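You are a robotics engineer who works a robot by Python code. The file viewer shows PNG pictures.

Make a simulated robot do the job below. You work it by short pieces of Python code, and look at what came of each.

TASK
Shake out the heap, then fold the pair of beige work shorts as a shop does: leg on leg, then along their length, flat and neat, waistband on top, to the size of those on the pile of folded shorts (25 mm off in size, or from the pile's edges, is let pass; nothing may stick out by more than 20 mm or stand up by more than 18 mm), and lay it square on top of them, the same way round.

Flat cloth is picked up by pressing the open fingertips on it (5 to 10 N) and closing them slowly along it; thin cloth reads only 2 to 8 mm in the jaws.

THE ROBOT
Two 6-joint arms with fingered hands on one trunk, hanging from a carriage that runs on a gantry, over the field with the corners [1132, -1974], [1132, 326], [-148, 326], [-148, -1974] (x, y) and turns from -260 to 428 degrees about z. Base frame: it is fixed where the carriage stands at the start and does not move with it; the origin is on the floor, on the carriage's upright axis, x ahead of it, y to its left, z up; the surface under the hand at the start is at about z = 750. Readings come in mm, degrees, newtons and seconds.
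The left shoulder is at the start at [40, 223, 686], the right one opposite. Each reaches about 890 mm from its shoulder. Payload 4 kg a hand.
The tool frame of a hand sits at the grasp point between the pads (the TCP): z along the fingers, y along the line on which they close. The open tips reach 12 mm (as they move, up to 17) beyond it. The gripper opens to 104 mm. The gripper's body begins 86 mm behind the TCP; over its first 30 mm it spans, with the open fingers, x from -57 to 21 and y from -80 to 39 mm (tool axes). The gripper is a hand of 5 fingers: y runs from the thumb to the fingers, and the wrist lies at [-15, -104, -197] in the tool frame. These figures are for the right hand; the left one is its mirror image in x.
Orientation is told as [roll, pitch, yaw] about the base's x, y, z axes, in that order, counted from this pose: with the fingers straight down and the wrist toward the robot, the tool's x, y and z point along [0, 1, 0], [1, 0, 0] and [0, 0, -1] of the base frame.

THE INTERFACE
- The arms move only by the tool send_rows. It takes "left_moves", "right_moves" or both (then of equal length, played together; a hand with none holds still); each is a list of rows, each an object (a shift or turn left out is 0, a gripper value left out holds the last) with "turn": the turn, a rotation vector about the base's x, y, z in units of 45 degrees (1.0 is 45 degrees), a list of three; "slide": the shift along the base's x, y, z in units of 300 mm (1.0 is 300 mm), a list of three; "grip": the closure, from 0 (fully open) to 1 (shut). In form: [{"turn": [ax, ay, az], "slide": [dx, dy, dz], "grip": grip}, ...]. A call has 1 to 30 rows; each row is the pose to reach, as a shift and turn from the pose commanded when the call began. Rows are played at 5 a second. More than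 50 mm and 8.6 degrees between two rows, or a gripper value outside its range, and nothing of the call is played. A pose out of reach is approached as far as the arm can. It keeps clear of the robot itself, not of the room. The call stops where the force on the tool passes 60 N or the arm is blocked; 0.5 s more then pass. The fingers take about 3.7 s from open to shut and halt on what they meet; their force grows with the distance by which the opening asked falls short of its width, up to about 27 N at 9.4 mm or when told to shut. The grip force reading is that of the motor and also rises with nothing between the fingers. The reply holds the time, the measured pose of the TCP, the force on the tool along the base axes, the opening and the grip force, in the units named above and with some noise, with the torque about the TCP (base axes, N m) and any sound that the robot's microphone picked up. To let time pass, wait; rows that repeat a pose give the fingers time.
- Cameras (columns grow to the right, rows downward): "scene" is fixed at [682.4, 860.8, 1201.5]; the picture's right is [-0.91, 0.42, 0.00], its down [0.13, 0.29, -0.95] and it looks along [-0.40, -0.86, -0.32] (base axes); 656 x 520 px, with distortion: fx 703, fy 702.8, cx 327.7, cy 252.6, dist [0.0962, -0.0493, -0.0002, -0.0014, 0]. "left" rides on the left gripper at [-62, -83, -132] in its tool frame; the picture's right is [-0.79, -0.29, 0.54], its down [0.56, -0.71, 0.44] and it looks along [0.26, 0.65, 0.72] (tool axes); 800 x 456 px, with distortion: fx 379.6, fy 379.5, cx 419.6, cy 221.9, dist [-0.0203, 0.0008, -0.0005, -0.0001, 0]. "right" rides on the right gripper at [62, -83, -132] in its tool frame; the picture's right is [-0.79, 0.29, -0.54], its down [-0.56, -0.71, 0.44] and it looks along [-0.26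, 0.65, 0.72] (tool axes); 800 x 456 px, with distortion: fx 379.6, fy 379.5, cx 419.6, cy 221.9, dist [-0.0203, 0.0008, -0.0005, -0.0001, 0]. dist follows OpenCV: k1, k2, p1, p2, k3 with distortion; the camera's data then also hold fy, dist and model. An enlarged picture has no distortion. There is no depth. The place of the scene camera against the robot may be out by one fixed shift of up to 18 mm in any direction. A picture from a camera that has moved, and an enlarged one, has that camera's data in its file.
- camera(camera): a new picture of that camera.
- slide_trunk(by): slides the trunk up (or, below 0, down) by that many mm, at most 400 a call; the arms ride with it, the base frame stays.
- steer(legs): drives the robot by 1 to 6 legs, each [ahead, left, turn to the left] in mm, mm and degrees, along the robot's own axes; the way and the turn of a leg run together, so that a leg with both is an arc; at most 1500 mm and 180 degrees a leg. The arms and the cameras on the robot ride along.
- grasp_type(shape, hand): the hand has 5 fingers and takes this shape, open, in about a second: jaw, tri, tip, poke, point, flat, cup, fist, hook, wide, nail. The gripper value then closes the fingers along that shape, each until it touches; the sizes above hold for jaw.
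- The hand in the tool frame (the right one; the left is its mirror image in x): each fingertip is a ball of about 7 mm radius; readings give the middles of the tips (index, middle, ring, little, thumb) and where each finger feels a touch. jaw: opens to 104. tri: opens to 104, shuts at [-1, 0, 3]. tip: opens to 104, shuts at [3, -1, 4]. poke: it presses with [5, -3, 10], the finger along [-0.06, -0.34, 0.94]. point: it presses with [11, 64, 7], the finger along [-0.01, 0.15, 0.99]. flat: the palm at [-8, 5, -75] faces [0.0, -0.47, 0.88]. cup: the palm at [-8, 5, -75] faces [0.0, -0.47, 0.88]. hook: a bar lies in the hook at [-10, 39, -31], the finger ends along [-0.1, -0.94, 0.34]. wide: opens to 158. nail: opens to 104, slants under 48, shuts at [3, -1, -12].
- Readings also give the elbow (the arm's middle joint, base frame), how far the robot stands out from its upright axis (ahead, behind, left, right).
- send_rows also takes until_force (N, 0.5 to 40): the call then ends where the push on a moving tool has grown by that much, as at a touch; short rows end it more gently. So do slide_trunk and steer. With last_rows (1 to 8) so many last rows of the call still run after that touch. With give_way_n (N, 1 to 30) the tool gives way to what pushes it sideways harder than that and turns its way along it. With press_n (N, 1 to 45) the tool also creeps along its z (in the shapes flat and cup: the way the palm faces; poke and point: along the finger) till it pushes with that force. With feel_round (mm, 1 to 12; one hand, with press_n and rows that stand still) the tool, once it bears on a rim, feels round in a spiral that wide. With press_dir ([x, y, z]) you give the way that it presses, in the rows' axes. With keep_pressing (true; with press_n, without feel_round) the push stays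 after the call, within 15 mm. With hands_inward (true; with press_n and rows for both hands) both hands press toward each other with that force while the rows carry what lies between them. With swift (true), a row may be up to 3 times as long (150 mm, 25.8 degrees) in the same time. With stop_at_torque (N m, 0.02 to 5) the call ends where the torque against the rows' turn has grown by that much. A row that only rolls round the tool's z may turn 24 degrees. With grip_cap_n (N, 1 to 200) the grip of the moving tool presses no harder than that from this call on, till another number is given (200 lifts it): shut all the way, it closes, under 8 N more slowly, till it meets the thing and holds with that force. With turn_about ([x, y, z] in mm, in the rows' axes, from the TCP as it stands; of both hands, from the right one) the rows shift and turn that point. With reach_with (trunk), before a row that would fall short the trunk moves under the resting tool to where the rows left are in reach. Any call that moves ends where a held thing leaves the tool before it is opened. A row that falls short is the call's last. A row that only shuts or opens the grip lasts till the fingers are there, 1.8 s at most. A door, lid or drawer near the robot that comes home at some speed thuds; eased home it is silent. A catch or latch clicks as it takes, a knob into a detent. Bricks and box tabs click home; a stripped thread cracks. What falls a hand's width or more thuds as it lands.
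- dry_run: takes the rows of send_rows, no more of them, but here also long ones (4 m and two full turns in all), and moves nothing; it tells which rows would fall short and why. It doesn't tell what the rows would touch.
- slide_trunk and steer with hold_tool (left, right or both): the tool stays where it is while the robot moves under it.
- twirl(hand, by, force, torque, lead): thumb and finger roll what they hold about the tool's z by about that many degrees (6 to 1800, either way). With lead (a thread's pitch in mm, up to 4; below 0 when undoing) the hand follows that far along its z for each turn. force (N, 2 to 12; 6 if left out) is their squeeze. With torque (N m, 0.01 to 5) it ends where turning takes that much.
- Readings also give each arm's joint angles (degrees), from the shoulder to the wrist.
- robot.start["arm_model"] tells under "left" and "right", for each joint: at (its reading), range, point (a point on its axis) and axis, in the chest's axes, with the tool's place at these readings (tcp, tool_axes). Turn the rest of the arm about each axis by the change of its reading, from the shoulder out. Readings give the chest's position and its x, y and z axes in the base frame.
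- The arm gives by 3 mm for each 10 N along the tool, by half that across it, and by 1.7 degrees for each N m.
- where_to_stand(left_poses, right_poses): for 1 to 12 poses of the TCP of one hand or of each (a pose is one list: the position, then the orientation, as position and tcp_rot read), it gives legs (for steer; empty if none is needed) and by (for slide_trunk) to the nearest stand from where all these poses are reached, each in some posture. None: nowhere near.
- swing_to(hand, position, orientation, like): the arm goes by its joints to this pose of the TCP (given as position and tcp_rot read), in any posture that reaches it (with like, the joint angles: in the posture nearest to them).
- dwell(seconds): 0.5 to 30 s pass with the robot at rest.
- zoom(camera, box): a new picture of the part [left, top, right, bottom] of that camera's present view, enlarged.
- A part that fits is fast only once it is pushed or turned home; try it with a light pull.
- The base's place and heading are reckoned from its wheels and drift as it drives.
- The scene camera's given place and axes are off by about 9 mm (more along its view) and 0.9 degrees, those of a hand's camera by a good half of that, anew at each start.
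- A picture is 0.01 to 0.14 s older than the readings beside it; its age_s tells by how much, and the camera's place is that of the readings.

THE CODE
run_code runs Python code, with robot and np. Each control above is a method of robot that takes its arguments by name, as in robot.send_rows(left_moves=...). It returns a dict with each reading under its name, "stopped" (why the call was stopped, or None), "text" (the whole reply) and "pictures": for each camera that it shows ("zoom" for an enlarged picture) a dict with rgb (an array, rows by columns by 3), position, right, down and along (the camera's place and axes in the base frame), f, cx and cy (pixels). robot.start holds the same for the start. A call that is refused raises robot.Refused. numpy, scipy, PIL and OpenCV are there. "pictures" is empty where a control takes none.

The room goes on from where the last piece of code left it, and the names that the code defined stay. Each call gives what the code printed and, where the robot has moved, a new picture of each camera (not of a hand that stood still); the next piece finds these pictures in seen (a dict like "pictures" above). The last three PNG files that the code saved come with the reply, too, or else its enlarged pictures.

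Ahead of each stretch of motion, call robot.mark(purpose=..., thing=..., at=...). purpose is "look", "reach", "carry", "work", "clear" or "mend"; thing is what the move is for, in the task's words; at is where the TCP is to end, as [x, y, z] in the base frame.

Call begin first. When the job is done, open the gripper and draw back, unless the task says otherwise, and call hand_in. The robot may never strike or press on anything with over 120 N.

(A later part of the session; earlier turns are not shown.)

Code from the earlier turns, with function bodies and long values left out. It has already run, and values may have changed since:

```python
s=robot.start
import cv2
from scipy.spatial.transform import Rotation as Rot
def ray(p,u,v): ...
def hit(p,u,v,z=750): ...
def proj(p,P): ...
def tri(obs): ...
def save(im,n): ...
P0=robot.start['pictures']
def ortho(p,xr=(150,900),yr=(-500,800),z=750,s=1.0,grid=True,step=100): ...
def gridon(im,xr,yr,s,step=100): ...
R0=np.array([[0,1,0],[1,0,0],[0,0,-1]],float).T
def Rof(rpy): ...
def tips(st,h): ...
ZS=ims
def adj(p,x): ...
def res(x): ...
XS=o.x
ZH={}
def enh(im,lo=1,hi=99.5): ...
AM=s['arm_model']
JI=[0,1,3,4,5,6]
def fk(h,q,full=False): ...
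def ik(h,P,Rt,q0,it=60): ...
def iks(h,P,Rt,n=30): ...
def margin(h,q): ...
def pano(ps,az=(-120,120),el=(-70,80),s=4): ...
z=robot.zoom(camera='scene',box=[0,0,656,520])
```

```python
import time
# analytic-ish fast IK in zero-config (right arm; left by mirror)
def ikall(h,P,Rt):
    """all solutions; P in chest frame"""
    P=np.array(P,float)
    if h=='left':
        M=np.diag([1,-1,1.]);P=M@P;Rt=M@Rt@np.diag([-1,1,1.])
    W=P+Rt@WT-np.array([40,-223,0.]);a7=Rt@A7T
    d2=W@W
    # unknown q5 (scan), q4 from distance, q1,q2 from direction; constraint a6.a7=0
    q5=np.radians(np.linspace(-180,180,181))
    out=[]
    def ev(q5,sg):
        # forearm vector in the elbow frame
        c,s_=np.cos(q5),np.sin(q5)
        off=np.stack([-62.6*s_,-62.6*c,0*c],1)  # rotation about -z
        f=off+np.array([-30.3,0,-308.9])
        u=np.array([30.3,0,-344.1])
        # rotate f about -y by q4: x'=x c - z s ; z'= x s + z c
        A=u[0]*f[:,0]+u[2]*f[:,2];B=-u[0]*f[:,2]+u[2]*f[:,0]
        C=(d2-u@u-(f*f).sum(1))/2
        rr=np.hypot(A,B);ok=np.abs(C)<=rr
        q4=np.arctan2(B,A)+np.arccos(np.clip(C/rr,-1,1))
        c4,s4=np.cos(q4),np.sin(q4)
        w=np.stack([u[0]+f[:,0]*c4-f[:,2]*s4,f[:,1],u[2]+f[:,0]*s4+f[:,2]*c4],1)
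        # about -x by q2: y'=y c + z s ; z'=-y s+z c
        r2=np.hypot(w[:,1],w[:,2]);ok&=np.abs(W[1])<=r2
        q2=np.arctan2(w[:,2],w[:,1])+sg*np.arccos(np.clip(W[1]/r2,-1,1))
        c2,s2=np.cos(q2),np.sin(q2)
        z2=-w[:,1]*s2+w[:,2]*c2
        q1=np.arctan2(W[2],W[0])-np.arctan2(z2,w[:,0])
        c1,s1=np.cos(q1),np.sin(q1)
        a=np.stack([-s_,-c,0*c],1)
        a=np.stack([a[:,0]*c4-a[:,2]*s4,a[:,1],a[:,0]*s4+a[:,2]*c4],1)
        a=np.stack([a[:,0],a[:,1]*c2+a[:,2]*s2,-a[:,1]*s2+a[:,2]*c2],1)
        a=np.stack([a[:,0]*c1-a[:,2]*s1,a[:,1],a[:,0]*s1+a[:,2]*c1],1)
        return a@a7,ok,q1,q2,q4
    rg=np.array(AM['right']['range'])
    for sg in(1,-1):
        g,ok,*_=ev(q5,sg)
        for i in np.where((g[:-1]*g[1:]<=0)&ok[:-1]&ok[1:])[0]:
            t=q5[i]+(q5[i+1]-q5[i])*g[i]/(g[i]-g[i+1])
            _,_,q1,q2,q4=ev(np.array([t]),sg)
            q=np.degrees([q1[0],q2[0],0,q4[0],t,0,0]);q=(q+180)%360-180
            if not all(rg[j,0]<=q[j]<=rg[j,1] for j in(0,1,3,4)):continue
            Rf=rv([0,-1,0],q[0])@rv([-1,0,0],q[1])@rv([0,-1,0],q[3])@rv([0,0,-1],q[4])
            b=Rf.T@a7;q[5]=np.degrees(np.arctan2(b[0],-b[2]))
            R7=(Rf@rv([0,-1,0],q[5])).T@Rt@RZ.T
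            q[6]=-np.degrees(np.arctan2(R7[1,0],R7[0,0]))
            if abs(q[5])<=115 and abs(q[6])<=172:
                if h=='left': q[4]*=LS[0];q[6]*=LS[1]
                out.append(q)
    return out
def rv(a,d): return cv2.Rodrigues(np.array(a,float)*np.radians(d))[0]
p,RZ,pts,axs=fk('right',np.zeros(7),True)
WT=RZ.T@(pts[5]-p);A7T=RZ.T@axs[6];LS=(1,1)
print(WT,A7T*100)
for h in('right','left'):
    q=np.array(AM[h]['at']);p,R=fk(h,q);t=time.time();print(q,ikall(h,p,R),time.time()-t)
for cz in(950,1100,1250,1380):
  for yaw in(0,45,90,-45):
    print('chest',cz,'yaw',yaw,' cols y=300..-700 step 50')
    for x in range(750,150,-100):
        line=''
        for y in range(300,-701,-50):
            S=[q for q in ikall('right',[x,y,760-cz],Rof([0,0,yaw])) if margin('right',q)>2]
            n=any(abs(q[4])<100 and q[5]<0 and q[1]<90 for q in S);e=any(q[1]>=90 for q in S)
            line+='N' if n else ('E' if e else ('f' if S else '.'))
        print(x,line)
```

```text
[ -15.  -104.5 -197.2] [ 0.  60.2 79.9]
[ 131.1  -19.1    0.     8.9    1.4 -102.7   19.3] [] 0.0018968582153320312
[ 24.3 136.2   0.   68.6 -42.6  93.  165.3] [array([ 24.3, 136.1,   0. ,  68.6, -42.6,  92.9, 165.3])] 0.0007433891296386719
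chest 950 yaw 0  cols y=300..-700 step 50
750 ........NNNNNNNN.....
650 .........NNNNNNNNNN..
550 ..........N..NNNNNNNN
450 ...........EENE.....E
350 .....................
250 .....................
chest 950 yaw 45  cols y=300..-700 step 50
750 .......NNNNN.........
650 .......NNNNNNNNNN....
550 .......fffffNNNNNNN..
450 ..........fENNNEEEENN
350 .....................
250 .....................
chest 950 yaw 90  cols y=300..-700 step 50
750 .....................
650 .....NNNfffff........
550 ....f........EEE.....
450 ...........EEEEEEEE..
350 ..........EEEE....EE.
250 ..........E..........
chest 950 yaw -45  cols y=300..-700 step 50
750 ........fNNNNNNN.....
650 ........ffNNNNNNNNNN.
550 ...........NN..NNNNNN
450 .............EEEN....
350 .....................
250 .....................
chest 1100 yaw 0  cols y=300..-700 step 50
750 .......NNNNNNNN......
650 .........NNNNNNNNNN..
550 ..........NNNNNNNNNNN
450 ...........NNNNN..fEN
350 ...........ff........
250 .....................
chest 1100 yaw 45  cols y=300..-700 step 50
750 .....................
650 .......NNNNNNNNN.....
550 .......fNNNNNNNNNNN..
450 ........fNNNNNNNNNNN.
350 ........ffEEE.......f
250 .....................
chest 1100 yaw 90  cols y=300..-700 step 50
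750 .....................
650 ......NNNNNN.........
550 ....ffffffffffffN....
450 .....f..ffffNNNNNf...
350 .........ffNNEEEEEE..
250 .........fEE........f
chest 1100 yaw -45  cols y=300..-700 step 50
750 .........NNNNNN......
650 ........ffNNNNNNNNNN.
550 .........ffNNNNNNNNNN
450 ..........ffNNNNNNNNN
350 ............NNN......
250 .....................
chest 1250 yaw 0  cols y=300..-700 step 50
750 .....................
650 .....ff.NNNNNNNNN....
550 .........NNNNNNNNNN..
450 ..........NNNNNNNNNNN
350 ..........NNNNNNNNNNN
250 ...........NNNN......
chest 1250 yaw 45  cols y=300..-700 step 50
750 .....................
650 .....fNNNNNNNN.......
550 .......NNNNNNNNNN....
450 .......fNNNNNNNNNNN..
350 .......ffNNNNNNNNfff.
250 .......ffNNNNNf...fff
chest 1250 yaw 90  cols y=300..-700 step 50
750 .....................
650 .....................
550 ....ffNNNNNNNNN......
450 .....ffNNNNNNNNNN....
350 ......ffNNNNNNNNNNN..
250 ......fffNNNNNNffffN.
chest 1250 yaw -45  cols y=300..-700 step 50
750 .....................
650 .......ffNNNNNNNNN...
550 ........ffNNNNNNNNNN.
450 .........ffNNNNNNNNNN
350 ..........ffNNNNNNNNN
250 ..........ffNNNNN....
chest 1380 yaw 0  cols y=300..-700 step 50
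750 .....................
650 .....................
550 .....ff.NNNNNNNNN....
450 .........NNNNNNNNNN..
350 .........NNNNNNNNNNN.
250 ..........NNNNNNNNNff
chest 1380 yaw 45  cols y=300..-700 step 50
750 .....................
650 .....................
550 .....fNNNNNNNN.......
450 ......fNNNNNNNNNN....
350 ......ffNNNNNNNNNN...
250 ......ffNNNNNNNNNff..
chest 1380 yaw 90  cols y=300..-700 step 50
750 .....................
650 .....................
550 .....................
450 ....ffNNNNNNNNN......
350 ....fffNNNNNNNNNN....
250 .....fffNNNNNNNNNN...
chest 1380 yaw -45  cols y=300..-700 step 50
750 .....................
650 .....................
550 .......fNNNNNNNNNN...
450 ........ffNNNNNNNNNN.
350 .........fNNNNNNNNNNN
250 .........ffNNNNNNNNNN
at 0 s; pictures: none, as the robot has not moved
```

```python
ST=dict(s); LOG=[]; PICS=[]
def upd(r,show=True):
    global ST
    ST.update({k:v for k,v in r.items() if k not in('pictures',)});LOG.append({k:v for k,v in r.items() if k!='pictures'})
    if show:
        print('t',r.get('time_s'),'stopped:',r.get('stopped'))
        for h in('left','right'):
            if h+'_position' in r: print(' ',h,r[h+'_position'],r[h+'_tcp_rot'],'F',r[h+'_ft_force'],'open',r[h+'_opening'],'gf',r[h+'_gripper_force'],'q',np.round(r[h+'_joint angles']))
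        print('  base',r.get('robot x, y, heading'),'chest',r.get('chest position'))
        known=('time_s','left_','right_','trunk travel','robot x','stands out','chest ')
        for l in r['text'].split('\n'):
            if not l.startswith(known) or 'touch' in l: print('  >',l)
    return r
def pose(h): return np.array(ST[h+'_position'],float),Rof(ST[h+'_tcp_rot'])
def rpy(R): return Rot.from_matrix(R@R0.T).as_euler('xyz',degrees=True)
def row(p0,Ra,p,R,g=None):
    d={'slide':[float(v) for v in (np.array(p)-p0)/300],'turn':[float(v) for v in np.degrees(Rot.from_matrix(R@Ra.T).as_rotvec())/45]}
    if g is not None:d['grip']=float(np.clip(g,0,1))
    return d
def rows(h,path,base=None):
    p0,Ra=base or pose(h)
    return [row(p0,Ra,*w) for w in path]
def slerp(Ra,Rb,t): return Rot.from_rotvec(t*Rot.from_matrix(Rb@Ra.T).as_rotvec()).as_matrix()@Ra
def ease(n,a=0.25):
    t=(np.arange(n)+.5)/n;v=np.minimum(1,np.minimum(t,1-t)/a+0.15);c=np.cumsum(v);return c/c[-1]
def chest():
    return np.array(ST['chest position']),np.array(ST['chest axes']).T
def checkpath(h,path,q=None,C=None):
    c,Rc=C or chest();q=np.array(ST[h+'_joint angles'] if q is None else q,float);out=[]
    for w in path:
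        q,e=ik(h,Rc.T@(np.array(w[0])-c),Rc.T@w[1],q);out.append((q.copy(),e,margin(h,q)))
    return out
def steps(h,path):
    pp=[pose(h)]+[w[:2] for w in path]
    return max(np.linalg.norm(np.array(a[0])-b[0]) for a,b in zip(pp,pp[1:])),max(np.degrees(Rot.from_matrix(a[1]@b[1].T).magnitude()) for a,b in zip(pp,pp[1:]))
p,R=pose('left');WL=WT*[-1,1,1];W=p+R@WL
Rt=Rof([0,-72,-30])
path=[]
for t in ease(13):
    Rk=slerp(R,Rt,t);path.append((W-Rk@WL,Rk))
print(steps('left',path),path[-1][0])
for q,e,m in checkpath('left',path)[::3]:print(q,round(e,1),round(m))
d=robot.dry_run(left_moves=rows('left',path));print(d['text'])
```

```text
(np.float64(27.388365371331407), np.float64(7.236966727809507)) [ 371.5  375.6 1179.1]
[ 24.3 136.    0.   68.8 -41.3  91.1 165.2] 0.0 7
[ 24.3 135.1   0.   70.7 -30.6  75.3 162.5] 0.0 10
[ 24.4 134.2   0.   73.8 -15.3  57.1 154.1] 0.0 13
[ 24.9 133.8   0.   79.1   8.1  40.7 135.9] 0.0 13
[ 25.7 134.4   0.   84.1  31.4  33.3 115.6] 0.0 13
every row is in reach
left fingertips at the last pose, as now bent (base frame): [[384.0, 356.0, 1233.0], [396.0, 373.0, 1234.0], [403.0, 393.0, 1235.0], [399.0, 423.0, 1237.0], [357.0, 384.0, 1122.0]]
at 0 s; pictures: scene
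```

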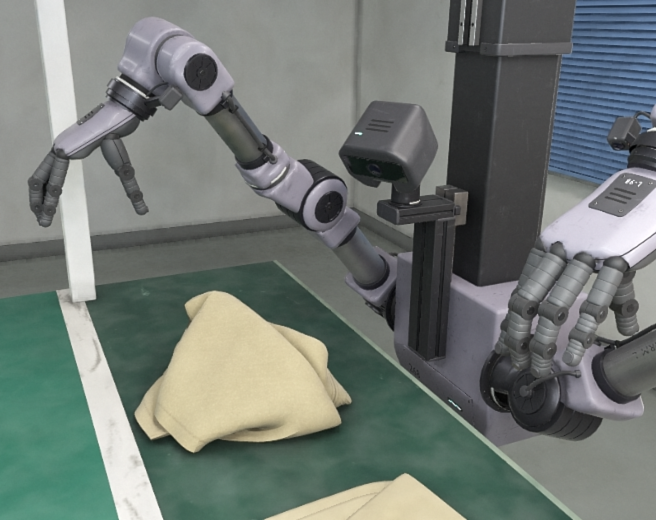

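```python
robot.mark(purpose='look',thing='headroom over the bench',at=[float(v) for v in path[-1][0]])
r=upd(robot.send_rows(left_moves=rows('left',path)))
print(list(r['pictures']))
PICS.append(r['pictures'])
pl=robot.camera(camera='left')['pictures']['left']
save(pano([pl],el=(-30,90)),'o.png')
```

```text
t 3.1 stopped: None
  left [370.8, 375.5, 1179.5] [-0.3, -72.2, -29.6] F [0.1, -0.8, -0.9] open 103.7 gf 0.0 q [ 26. 134.   0.  84.  32.  33. 116.]
  right [595.4, -53.7, 943.6] [0.0, 0.0, 0.0] F [-0.1, 0.0, 0.1] open 103.7 gf 0.0 q [ 131.  -19.    0.    9.    1. -103.   19.]
  base [2.4, 0.3, 0.2] chest [-0.1, -0.1, 686.2]
  > left joints allow a turn about the tool's z of: [60.0, -20.0]
[]
at 3 s; pictures: scene, left, o.png
```

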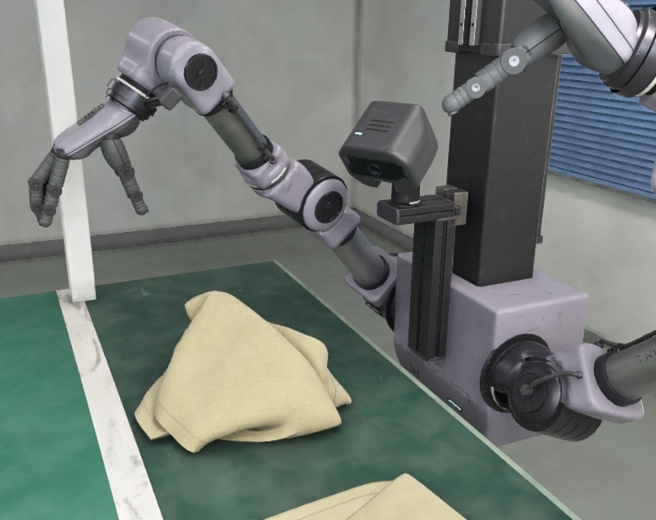

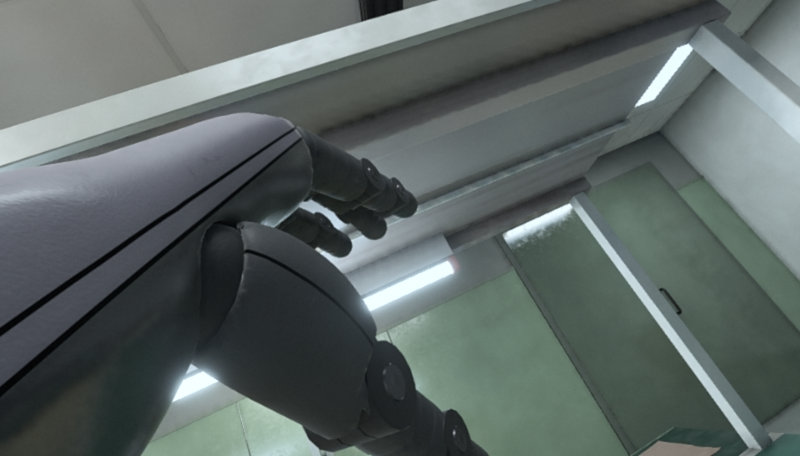

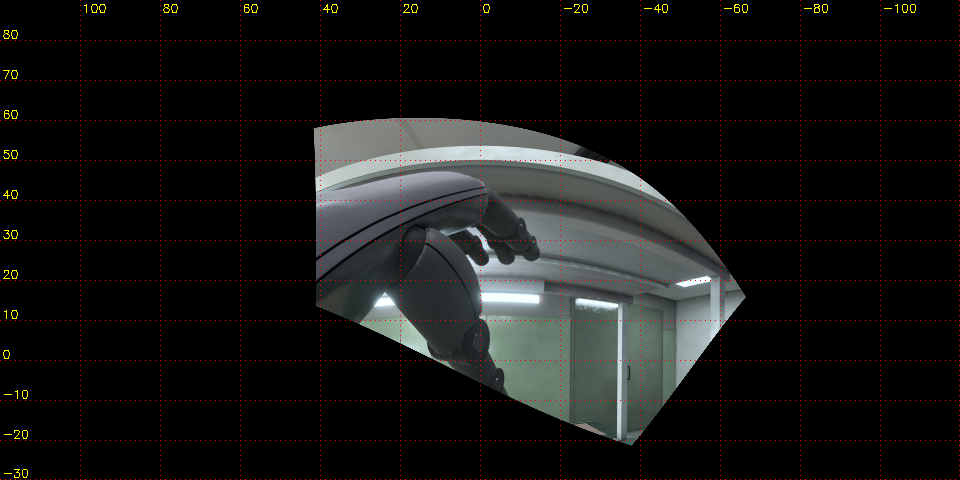

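```python
PL1=pl
print(pl['position'])
z=robot.zoom(camera='left',box=[520,0,800,160]);pz=z['pictures']['zoom'];save(enh(pz['rgb']),'z0.png')
def hitax(p,u,v,ax,val):
    r=ray(p,u,v);o=np.array(p['position']);return o+r*(val-o[ax])/r[ax]
for uv in((690,42),(715,20),(730,12),(572,200),(590,193)):
    print(uv,hitax(pl,*uv,1,-240),ray(pl,*uv)*100)
for zc in(1430,1450,1470):
    print(zc,[hit(pl,*uv,z=zc) for uv in((0,130),(0,168),(300,88),(440,0),(530,5),(330,130),(340,160),(420,205))])
```

```text
[ 209.   397.9 1141.4]
(690, 42) [ 610.  -240.  1423.4] [ 49.8 -79.3  35. ]
(715, 20) [ 563.6 -240.  1412.3] [ 45.6 -81.9  34.8]
(730, 12) [ 543.9 -240.  1401.5] [ 43.7 -83.3  34. ]
(572, 200) [1120.7 -240.  1423. ] [ 79.4 -55.6  24.5]
(590, 193) [1041.1 -240.  1395.1] [ 77.1 -59.1  23.5]
1430 [array([ 421. ,  583.7, 1430. ]), array([ 451.6,  610. , 1430. ]), array([ 469. ,  373.6, 1430. ]), array([ 422.6,  230.2, 1430. ]), array([ 456.5,  120.9, 1430. ]), array([ 535.9,  357.4, 1430. ]), array([ 592.1,  355.6, 1430. ]), array([ 792.4,  241.1, 1430. ])]
1450 [array([ 435.7,  596.5, 1450. ]), array([ 468.5,  624.7, 1450. ]), array([ 487.,  372., 1450.]), array([ 437.4,  218.6, 1450. ]), array([ 473.7,  101.7, 1450. ]), array([ 558.6,  354.6, 1450. ]), array([ 618.7,  352.7, 1450. ]), array([ 832.9,  230.2, 1450. ])]
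1470 [array([ 450.4,  609.4, 1470. ]), array([ 485.3,  639.4, 1470. ]), array([ 505.1,  370.3, 1470. ]), array([ 452.2,  207. , 1470. ]), array([ 490.8,   82.5, 1470. ]), array([ 581.2,  351.8, 1470. ]), array([ 645.2,  349.7, 1470. ]), array([ 873.3,  219.3, 1470. ])]
at 3 s; pictures: z0.png
```

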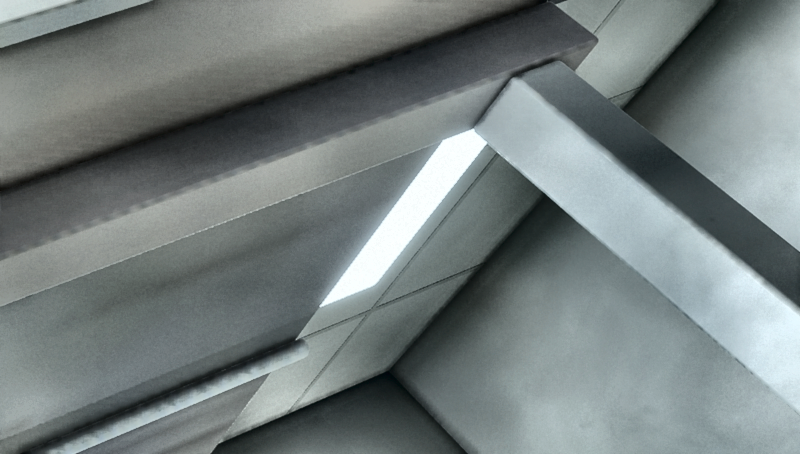

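```python
def snap(*cams):
    d={}
    for c in cams or('scene','left','right'):
        d[c]=robot.camera(camera=c)['pictures'][c];d[c]['cam']=c
    d['st']=dict(ST);PICS.append(d);return d
robot.mark(purpose='reach',thing='heap of beige work shorts',at=[455,47,1243])
r=upd(robot.steer(legs=[[-140,100,0]]))
A1=snap()
```

```text
t 5.1 stopped: None
  left [227.9, 476.0, 1179.4] [-0.3, -72.2, -29.4] F [0.2, -0.9, -0.5] open 103.7 gf 0.0 q [ 26. 134.   0.  84.  32.  33. 116.]
  right [453.9, 47.9, 944.0] [0.0, 0.0, 0.2] F [-0.2, -0.1, -0.1] open 103.7 gf 0.1 q [ 131.  -19.    0.    9.    1. -103.   19.]
  base [-143.7, 94.6, 0.4] chest [-141.7, 99.0, 686.2]
at 5 s; pictures: scene, right, left
```

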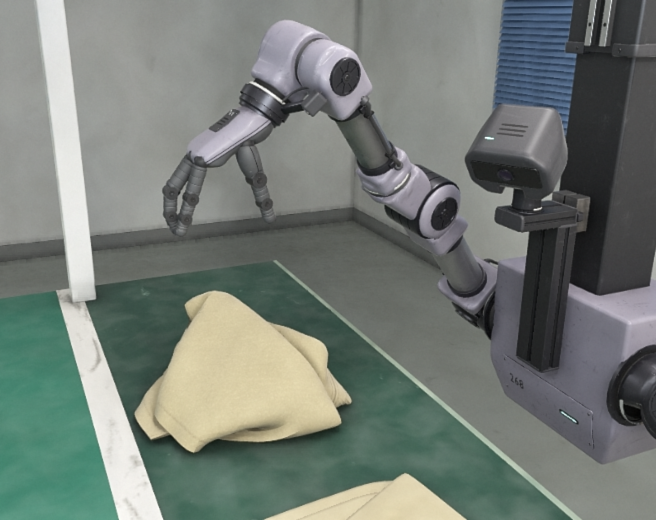

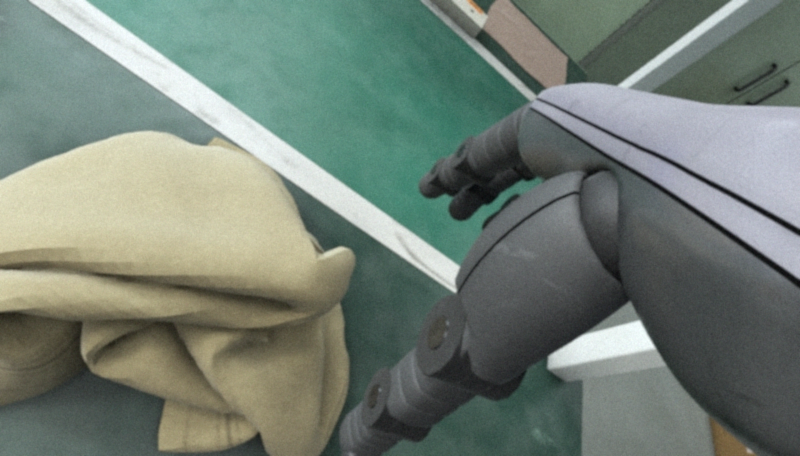

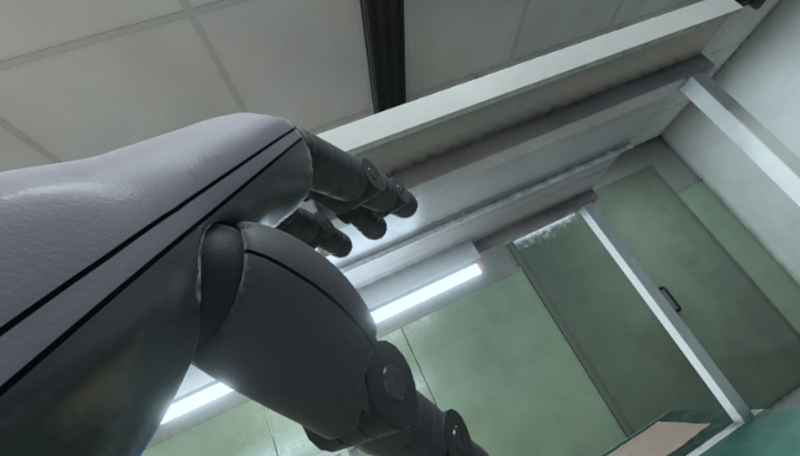

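```python
def xz(p,u,v):
    r=ray(p,u,v);return np.array(p['position'])[[0,2]],r[[0,2]]
def inter(a,b):
    t=np.linalg.solve(np.array([a[1],-b[1]]).T,b[0]-a[0]);return a[0]+t[0]*a[1]
print('front top',inter(xz(PL1,300,42),xz(A1['left'],450,87)))
print('front bottom',inter(xz(PL1,300,77),xz(A1['left'],450,111)))
for i,box in enumerate(([100,300,380,456],[0,230,280,420],[180,120,400,340])):
    z=robot.zoom(camera='right',box=box);save(enh(z['pictures']['zoom']['rgb']),f'z{i}.png')
```

```text
front top [ 483.  1509.6]
front bottom [ 503.7 1484. ]
at 5 s; pictures: z0.png, z1.png, z2.png
```

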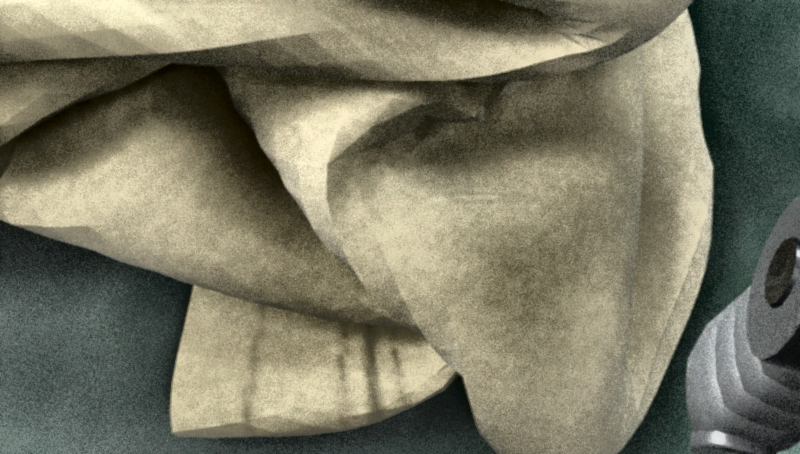

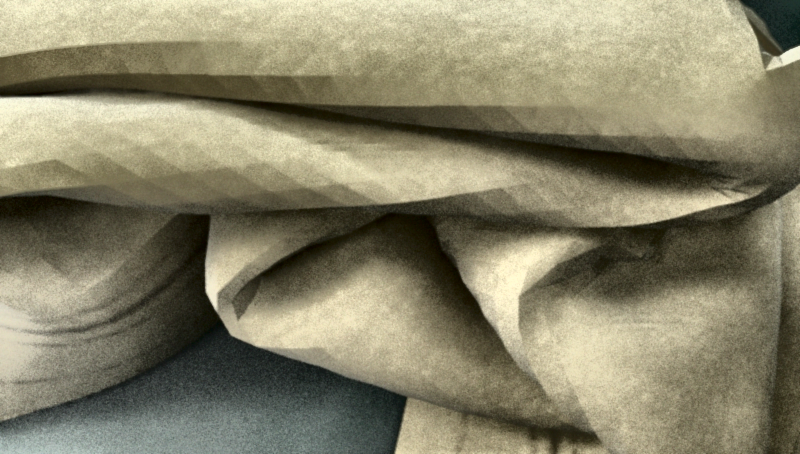

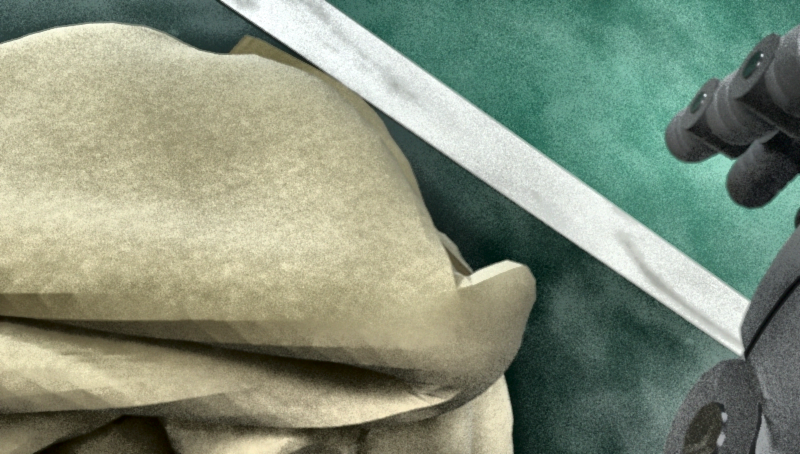

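```python
ZA=robot.zoom(camera='right',box=[0,120,400,456])['pictures']['zoom'];ZA['cam']='right'
save(ortho(A1['right'],(280,680),(-50,350),s=2,step=50),'o.png')
robot.mark(purpose='reach',thing='heap of beige work shorts',at=[454,48,1244])
r=upd(robot.slide_trunk(by=300))
A2=snap()
z=robot.zoom(camera='right',box=[0,230,400,456]);save(enh(z['pictures']['zoom']['rgb']),f'z0.png')
```

```text
t 9.0 stopped: None
  left [227.3, 476.1, 1478.5] [-0.3, -72.2, -29.4] F [0.1, -1.0, -0.6] open 103.7 gf 0.1 q [ 26. 134.   0.  84.  32.  33. 115.]
  right [452.8, 48.2, 1243.2] [0.0, 0.0, 0.2] F [0.0, 0.0, -0.2] open 103.7 gf 0.1 q [ 131.  -19.    0.    9.    1. -103.   19.]
  base [-144.0, 94.7, 0.4] chest [-142.6, 99.4, 985.7]
at 9 s; pictures: scene, right, left, o.png, z0.png
```

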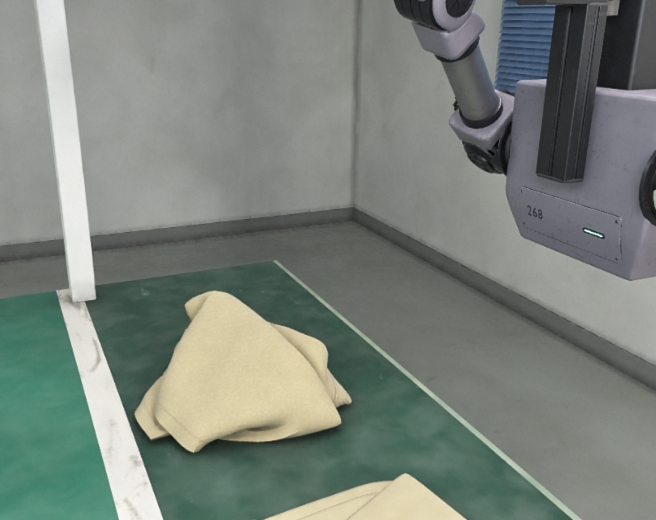

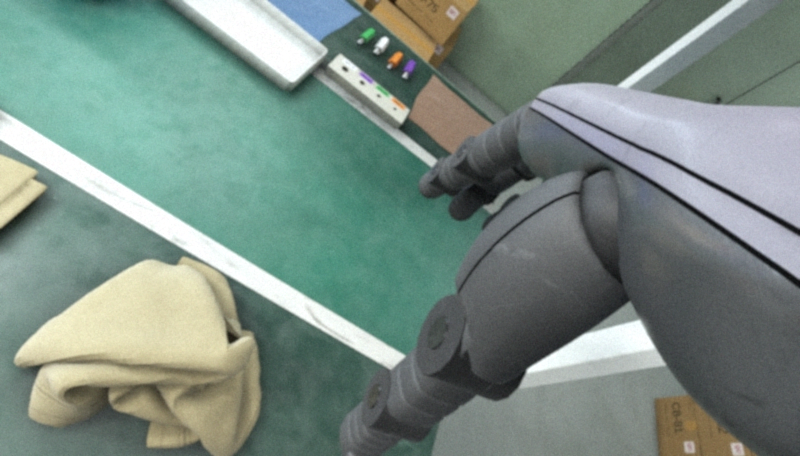

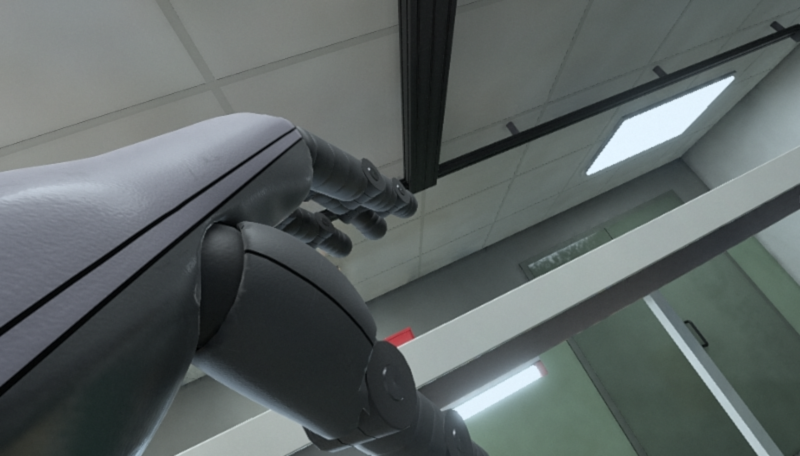

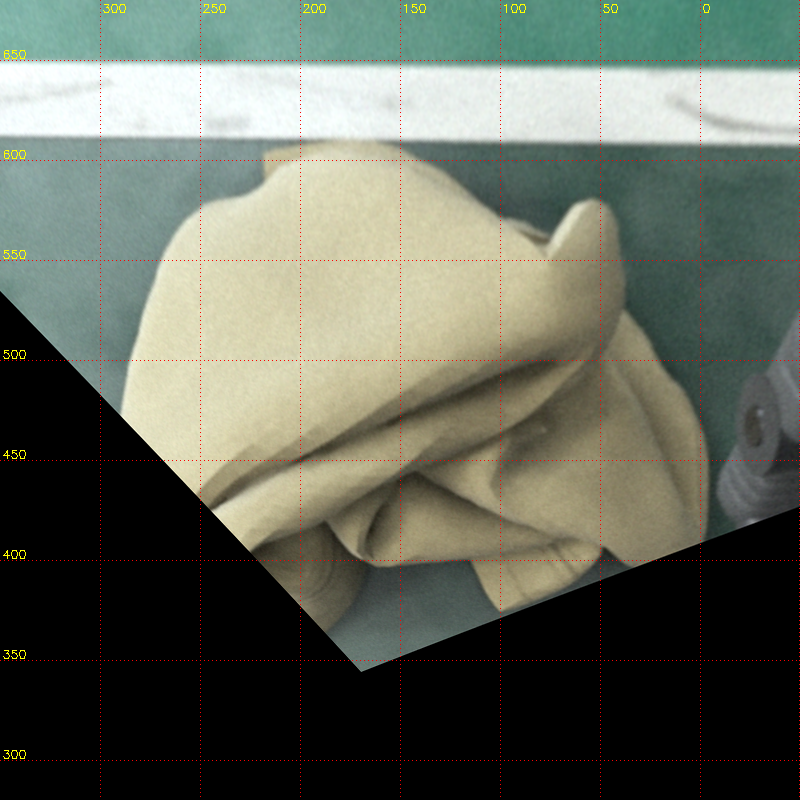

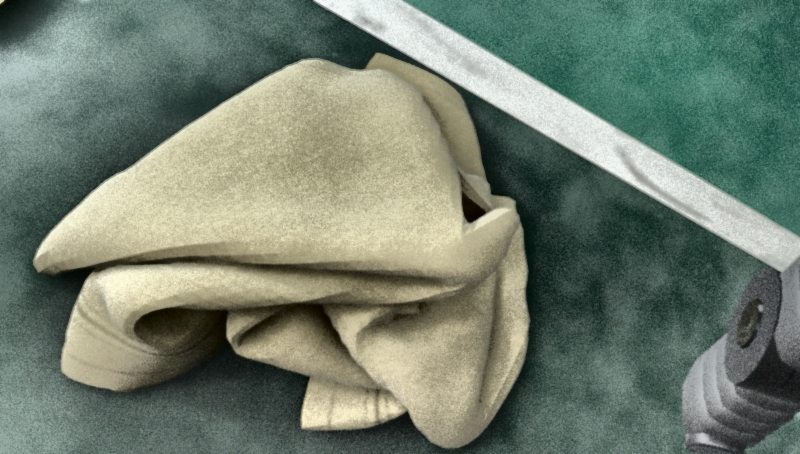

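```python
def zavg(cam,box,n=6):
    acc=0
    for i in range(n):
        p=robot.zoom(camera=cam,box=[int(b) for b in box])['pictures']['zoom'];acc=acc+p['rgb'].astype(float)
    p=dict(p);p['rgb']=(acc/n).astype(np.uint8);p['cam']=cam;return p
def stretch(im):
    lo,hi=np.percentile(im,[1,99.7]);return (np.clip((im-lo)/(hi-lo),0,1)**0.8*255).astype(np.uint8)
ZB=zavg('right',[0,330,220,456]);save(stretch(ZB['rgb']),'z0.png')
ZC=zavg('scene',[280,330,390,440]);save(stretch(ZC['rgb']),'z1.png')
ZD=zavg('right',[140,250,300,456]);save(stretch(ZD['rgb']),'z2.png')
```

```text
at 9 s; pictures: z0.png, z1.png, z2.png
```

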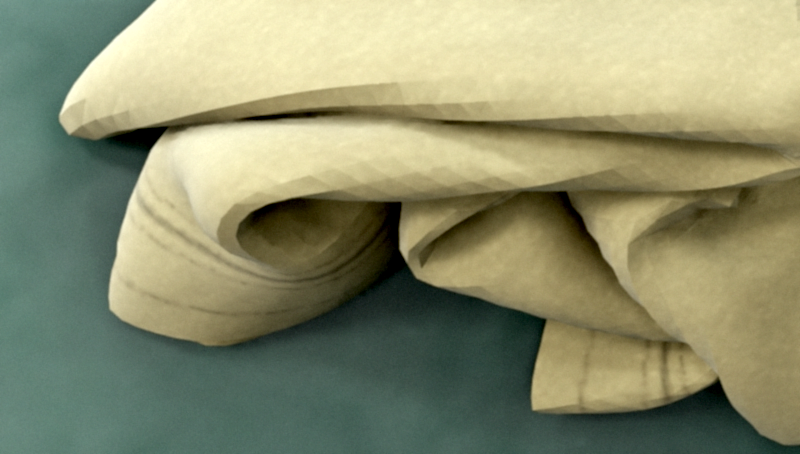

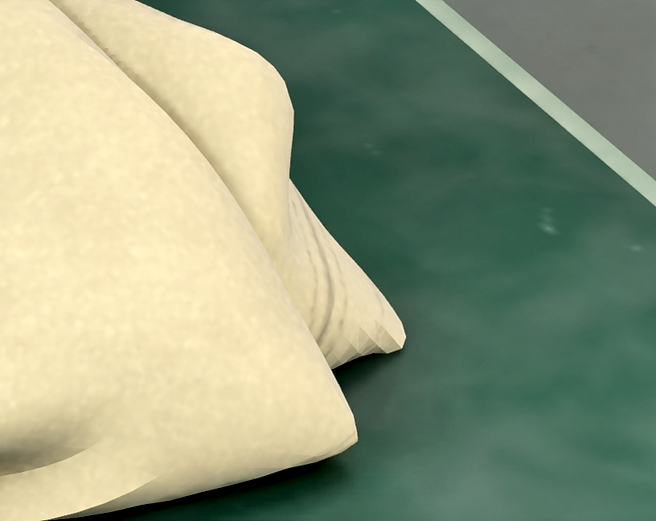

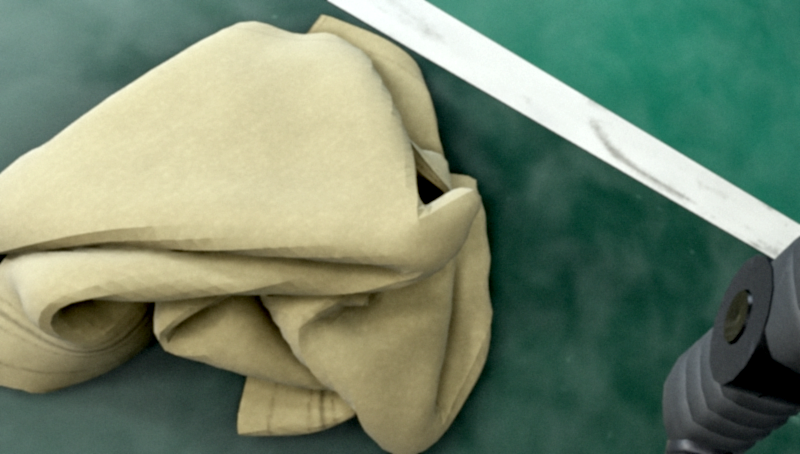

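```python
CAL={'scene':XS.copy(),'left':np.zeros(6),'right':np.zeros(6)}
def cal(p,cam=None,C=None):
    cam=cam or p['cam'];x=(C or CAL)[cam]
    if cam=='scene':return adj(p,x)
    B=np.array([p['right'],p['down'],p['along']]).T
    return adj(p,np.r_[B@x[:3],B@x[3:]])
for c in P0: P0[c]['cam']=c
for p in ZS:p['cam']='scene'
for h in ZH:ZH[h]['cam']=h
# pictures with grids for picking features
def show(p,n,f=stretch,g=50):
    im=(f(p['rgb']) if f else p['rgb']).copy()
    for u in range(0,im.shape[1],100):cv2.putText(im,str(u),(u+1,10),0,0.35,(255,0,0),1);im[:14,u]=(255,0,0)
    for v in range(0,im.shape[0],100):cv2.putText(im,str(v),(1,v+10),0,0.35,(255,0,0),1);im[v,:14]=(255,0,0)
    save(im,n)
ZE=zavg('scene',[40,270,220,450]);show(ZE,'z0.png')
ZF=zavg('right',[300,130,640,456]);show(ZF,'z1.png')
ZG=zavg('right',[0,90,400,400]);show(ZG,'z2.png')
print('B',tri([(cal(ZB),110,308),(cal(ZC),404,343)]))
print('tip',tri([(cal(ZB),62,125),(cal(ZC),356,440)]))
print('A',hit(cal(ZB),533,410,755),hit(cal(A1['right']),159,450,755))
```

```text
B (array([359.5, 226.1, 758.3]), [np.float64(2.4), np.float64(2.4)])
tip (array([395.6, 272.5, 767.1]), [np.float64(2.0), np.float64(2.0)])
A [374.  103.7 755. ] [374.5 100.1 755. ]
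at 9 s; pictures: z0.png, z1.png, z2.png
```

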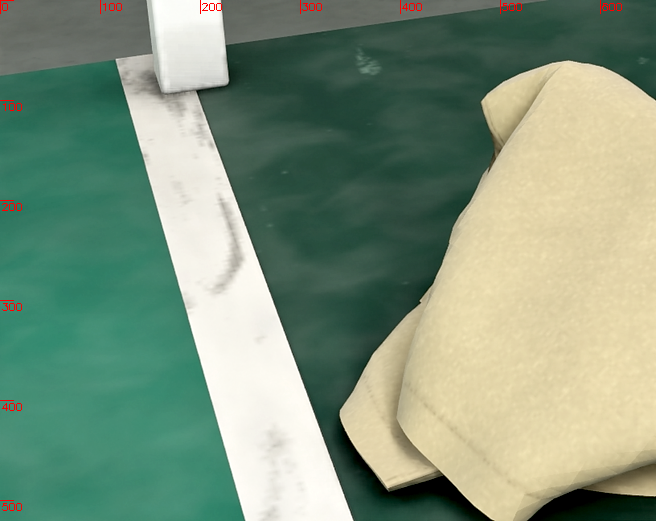

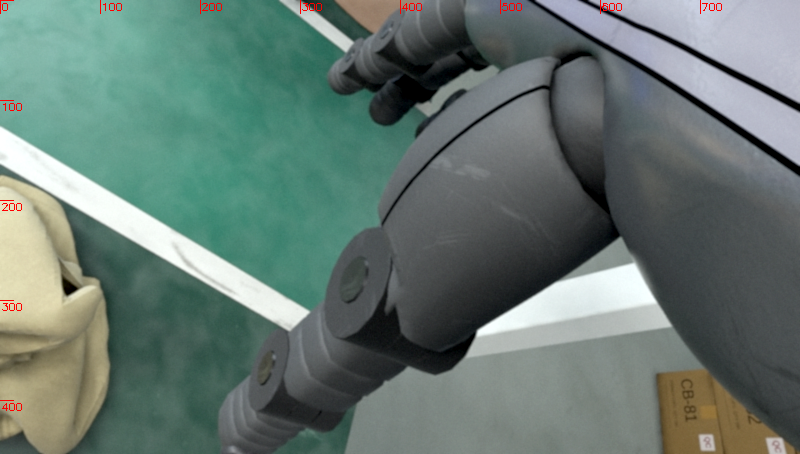

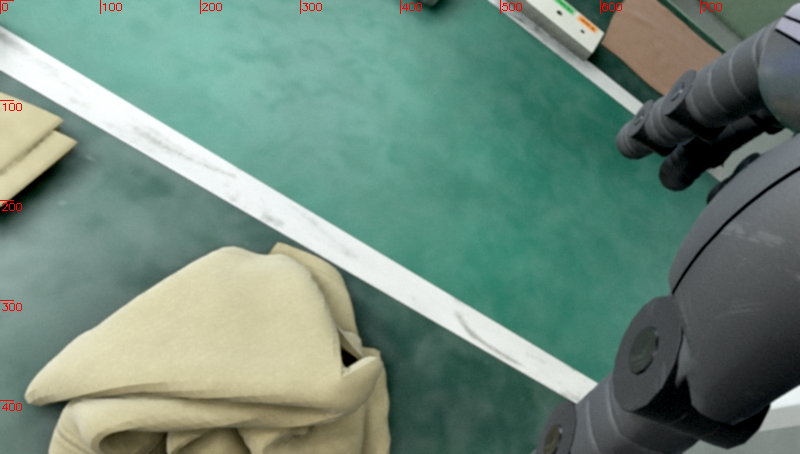

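```python
c,Rc=chest()
def sols(h,P,o,C=None):
    c,Rc=C or chest();R=Rof(o) if len(np.shape(o))==1 else o
    return ikall(h,Rc.T@(np.array(P,float)-c),Rc.T@R)
for P,o in(([400,-70,900],[0,-15,20]),([420,-60,900],[0,-15,20]),([400,-40,900],[0,-20,30]),([380,-60,880],[0,-15,25]),([430,-40,930],[0,-20,20])):
    print(P,o)
    for cz in(986,1100,1230):
        print('  ',cz,[q.round(0) for q in sols('right',P,o,(np.array([c[0],c[1],cz]),Rc))])
for cz in(1150,1230,1300):
  for P,o in(([370,215,755],[0,0,-40]),([370,215,755],[0,0,-20]),([370,215,900],[0,0,-30]),([330,300,950],[0,0,-30]),([330,450,1050],[0,0,-10])):
    print(cz,P,o,[q.round(0) for q in sols('left',P,o,(np.array([c[0],c[1],cz]),Rc))])
```

```text
[400, -70, 900] [0, -15, 20]
   986 []
   1100 [array([  28.,  -14.,    0.,  125.,    3., -104.,  -17.])]
   1230 [array([  12.,   16.,    0.,  110., -150.,   71.,  168.]), array([ 12., -12.,   0., 118.,   6., -81., -21.])]
[420, -60, 900] [0, -15, 20]
   986 []
   1100 [array([  30.,  -15.,    0.,  120.,    1., -101.,  -17.])]
   1230 [array([  15.,   13.,    0.,  107., -152.,   71.,  166.]), array([ 15., -13.,   0., 114.,   5., -80., -21.])]
[400, -40, 900] [0, -20, 30]
   986 []
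   1100 [array([  26.,   17.,    0.,  115., -140.,   85.,  168.]), array([  26.,  -13.,    0.,  126.,   13., -101.,  -21.])]
   1230 [array([  11.,   14.,    0.,  107., -141.,   65.,  156.]), array([ 11., -11.,   0., 118.,  17., -79., -28.])]
[380, -60, 880] [0, -15, 25]
   986 []
   1100 [array([  24.,  -14.,    0.,  128.,    7., -104.,  -20.])]
   1230 [array([   9.,   16.,    0.,  110., -146.,   68.,  163.]), array([  8., -11.,   0., 120.,  11., -81., -25.])]
[430, -40, 930] [0, -20, 20]
   986 [array([  50.,  -18.,    0.,  118.,   -2., -113.,  -13.])]
   1100 [array([ 32., -19.,   0., 120.,  -1., -98., -19.])]
   1230 [array([  16.,   10.,    0.,  109., -154.,   70.,  166.]), array([ 16., -17.,   0., 115.,   3., -78., -22.])]
1150 [370, 215, 755] [0, 0, -40] [array([  16.,    5.,    0.,   99., -152.,   85.,  145.]), array([ 15., -18.,   0., 106.,   5., -93., -38.])]
1150 [370, 215, 755] [0, 0, -20] []
1150 [370, 215, 900] [0, 0, -30] [array([  29.,    3.,    0.,  113., -158.,  107.,  162.])]
1150 [330, 300, 950] [0, 0, -30] []
1150 [330, 450, 1050] [0, 0, -10] [array([  42.,   54.,    0.,  109., -117.,  105., -170.]), array([  -9.,  126.,    0.,  109.,  -65.,   33., -169.]), array([ -6., 128.,   0., 132.,  84., -31.,  50.])]
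1230 [370, 215, 755] [0, 0, -40] [array([  12.,    4.,    0.,   89., -152.,   72.,  138.]), array([ 11., -15.,   0.,  97.,   9., -80., -40.])]
1230 [370, 215, 755] [0, 0, -20] [array([  8., -21.,   0.,  98.,  -7., -71., -24.])]
1230 [370, 215, 900] [0, 0, -30] [array([  19.,    3.,    0.,  109., -159.,   95.,  158.])]
1230 [330, 300, 950] [0, 0, -30] [array([  20.,   25.,    0.,  116., -138.,   97.,  169.]), array([  20.,   -6.,    0.,  128.,   13., -114.,  -21.])]
1230 [330, 450, 1050] [0, 0, -10] [array([  26.,   58.,    0.,  112., -117.,   90., -170.]), array([  24.,   41.,    0.,  132.,   48., -107.,   21.]), array([ -20.,  126.,    0.,  111.,  -78.,   23., -159.]), array([-17., 117.,   0., 133.,  59., -34.,  63.])]
1300 [370, 215, 755] [0, 0, -40] [array([  11.,    3.,    0.,   77., -150.,   61.,  131.]), array([ 10., -13.,   0.,  86.,  12., -68., -43.])]
1300 [370, 215, 755] [0, 0, -20] [array([  7., -18.,   0.,  86.,  -4., -58., -23.])]
1300 [370, 215, 900] [0, 0, -30] [array([  13.,    3.,    0.,  103., -159.,   83.,  153.]), array([ 13., -21.,   0., 107.,  -2., -88., -32.])]
1300 [330, 300, 950] [0, 0, -30] [array([  12.,   23.,    0.,  112., -141.,   87.,  163.]), array([  11.,   -5.,    0.,  123.,   13., -101.,  -24.])]
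1300 [330, 450, 1050] [0, 0, -10] [array([  15.,   58.,    0.,  112., -121.,   79., -171.]), array([ 14.,  37.,   0., 130.,  40., -97.,  16.]), array([ -33.,  132.,    0.,  110.,  -96.,   11., -137.]), array([-32., 115.,   0., 129.,  36., -29.,  78.])]
at 9 s; pictures: none, as the robot has not moved
```

```python
def lin(h,P,o,g=None,n=None,start=None,vmax=44,wmax=7.6,a=0.25):
    p,R=start or pose(h);Rt=Rof(o) if len(np.shape(o))==1 else o;P=np.array(P,float)
    d=np.linalg.norm(P-p);ang=np.degrees(Rot.from_matrix(Rt@R.T).magnitude())
    if n is None:
        n=1
        while True:
            m=np.diff(np.r_[0,ease(n,a)]).max()
            if m*d<=vmax and m*ang<=wmax:break
            n+=1
    out=[]
    for t in ease(n,a):
        w=(p+(P-p)*t,slerp(R,Rt,t))
        out.append(w if g is None else w+(g,))
    return out
def report(h,path,every=3,**k):
    cp=checkpath(h,path,**k);print(h,len(path),'rows; max err %.1f, min margin %.0f'%(max(e for q,e,m in cp),min(m for q,e,m in cp)),'end q',cp[-1][0].round(0))
    return cp
pr=lin('right',[440,-60,920],[0,-24,20]);cp=report('right',pr)
for q,e,m in cp:print(q.round(0),round(e,1))
for P,o in(([430,340,930],[0,-26,-20]),([420,400,930],[0,-28,-25]),([400,480,950],[0,-32,-25])):
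    for cz in(986,1100,1290):
        print(P,cz,[q.round(0) for q in sols('left',P,o,(np.array([c[0],c[1],cz]),Rc))])
q0=np.array(ST['left_joint angles']);q1=[q for q in sols('left',[430,340,930],[0,-26,-20]) if abs(q[4])<90 and q[1]<60][0]
for t in np.linspace(0,1,9):
    p,R,pts,_=fk('left',q0+(q1-q0)*t,True);print((Rc@p+c).round(0),(Rc@pts[5]+c).round(0),(Rc@pts[3]+c).round(0))
```

```text
right 10 rows; max err 1127.9, min margin 0 end q [ 119.   -2.    0.   22.  164. -111. -170.]
[ 123.   -6.    0.   30.  161. -107. -168.] 848.2
[ 107.   -4.    0.   30.  164. -106. -169.] 882.0
[ 101.   -4.    0.   30.  164. -106. -169.] 921.1
[  97.   -3.    0.   30.  164. -106. -169.] 957.4
[ 117.   -3.    0.    2.  164. -115. -172.] 974.4
[ 109.   -3.    0.   22.  164. -109. -170.] 1024.8
[ 112.   -3.    0.   22.  164. -110. -170.] 1055.3
[ 123.   -3.    0.    2.  164. -115. -172.] 1059.4
[ 124.   -2.    0.   22.  164. -112. -171.] 1117.8
[ 119.   -2.    0.   22.  164. -111. -170.] 1127.9
[430, 340, 930] 986 [array([  44.,   10.,    0.,  125.,   28., -104.,    2.])]
[430, 340, 930] 1100 [array([ 26.,  10.,   0., 126.,  26., -88.,  -4.])]
[430, 340, 930] 1290 [array([   8.,   26.,    0.,   97., -131.,   44.,  156.]), array([  7.,   7.,   0., 112.,  26., -58., -18.])]
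[420, 400, 930] 986 [array([ 38.,  36.,   0., 125.,  54., -86.,   9.]), array([ -18.,  143.,    0.,  104., -117.,  -14., -111.]), array([-16., 146.,   0., 124., 133.,  18.,  -1.])]
[420, 400, 930] 1100 [array([  21.,   50.,    0.,  104., -111.,   56.,  167.]), array([ 19.,  36.,   0., 125.,  48., -70.,   2.]), array([ -35.,  134.,    0.,  104.,  -85.,  -21., -156.]), array([-34., 146.,   0., 124., 137.,  34., -11.])]
[420, 400, 930] 1290 [array([   5.,   35.,    0.,   90., -107.,   39.,  137.]), array([  4.,  25.,   0., 111.,  46., -50., -19.])]
[400, 480, 950] 986 [array([ 28.,  69.,   0.,  98., -88.,  54., 163.]), array([ 22.,  75.,   0., 122.,  77., -48.,  12.]), array([ -4., 102.,   0., 103., -40.,  19., 138.]), array([  4., 100.,   0., 122.,  82., -20.,  20.])]
[400, 480, 950] 1100 [array([  6.,  71.,   0., 100., -80.,  34., 151.]), array([ -3.,  79.,   0., 123.,  64., -26.,  16.]), array([ -20.,  118.,    0.,  103., -135.,  -12., -117.]), array([-21.,  95.,   0., 111.,  -6.,   3.,  91.]), array([-14.,  91.,   0., 121.,  48., -10.,  37.]), array([-16., 114.,   0., 119., 143.,   6., -38.])]
[400, 480, 950] 1290 [array([ -1.,  46.,   0.,  86., -78.,  32., 118.]), array([ -4.,  46.,   0., 110.,  66., -32., -20.]), array([-65., 134.,   0., 109., 117.,  53.,  -9.])]
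[ 227.  476. 1479.] [  44.  598. 1440.] [-183.  568. 1216.]
[ 274.  576. 1434.] [  78.  656. 1361.] [-157.  624. 1146.]
[ 326.  648. 1360.] [ 120.  682. 1280.] [-119.  657. 1069.]
[ 379.  679. 1266.] [ 164.  679. 1206.] [-72. 667. 991.]
[ 427.  667. 1166.] [ 205.  650. 1144.] [-20. 651. 917.]
[ 461.  614. 1075.] [ 238.  602. 1099.] [ 34. 611. 854.]
[ 474.  532. 1004.] [ 261.  542. 1071.] [ 84. 550. 805.]
[464. 436. 955.] [ 270.  478. 1060.] [126. 472. 775.]
[430. 340. 930.] [ 266.  416. 1061.] [154. 383. 764.]
at 9 s; pictures: none, as the robot has not moved
```

```python
qs=np.array(ST['right_joint angles']);qs[3]=25;qs[0]-=8
cp=report('right',pr,q=qs)
for q,e,m in cp:print(q.round(0),round(e,1))
print(robot.dry_run(right_moves=rows('right',pr))['text'])
```

```text
right 10 rows; max err 49.6, min margin 0 end q [  47.  -13.    0.  120.    5. -108.  -11.]
[ 117.  -20.    0.   35.   -3. -114.   17.] 0.0
[ 107.  -20.    0.   53.   -7. -115.   14.] 30.8
[  96.  -21.    0.   69.  -10. -115.    8.] 47.4
[  88.  -21.    0.   81.  -12. -115.    3.] 49.6
[  79.  -21.    0.   91.  -12. -115.   -1.] 43.1
[  71.  -21.    0.  100.  -11. -115.   -5.] 30.5
[  63.  -19.    0.  108.   -8. -115.   -8.] 12.7
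[  55.  -17.    0.  114.   -3. -113.  -10.] 0.0
[  49.  -14.    0.  119.    2. -110.  -11.] 0.0
[  47.  -13.    0.  120.    5. -108.  -11.] 0.0
right hand would fall short: row 2, 3, 4, 5, 6, 7, 8, 9, 10 (row 2: joint 5 at its end (1 is at the shoulder); short by 27.0 mm and 2.0 degrees; another posture of the arm reaches the last pose; with reach_with the robot looks for a place from which the rows are in reach)
right fingertips at the last pose, as now bent (base frame): [[488.0, -31.0, 941.0], [496.0, -50.0, 941.0], [502.0, -71.0, 945.0], [500.0, -97.0, 959.0], [391.0, -78.0, 895.0]]
at 9 s; pictures: scene
```

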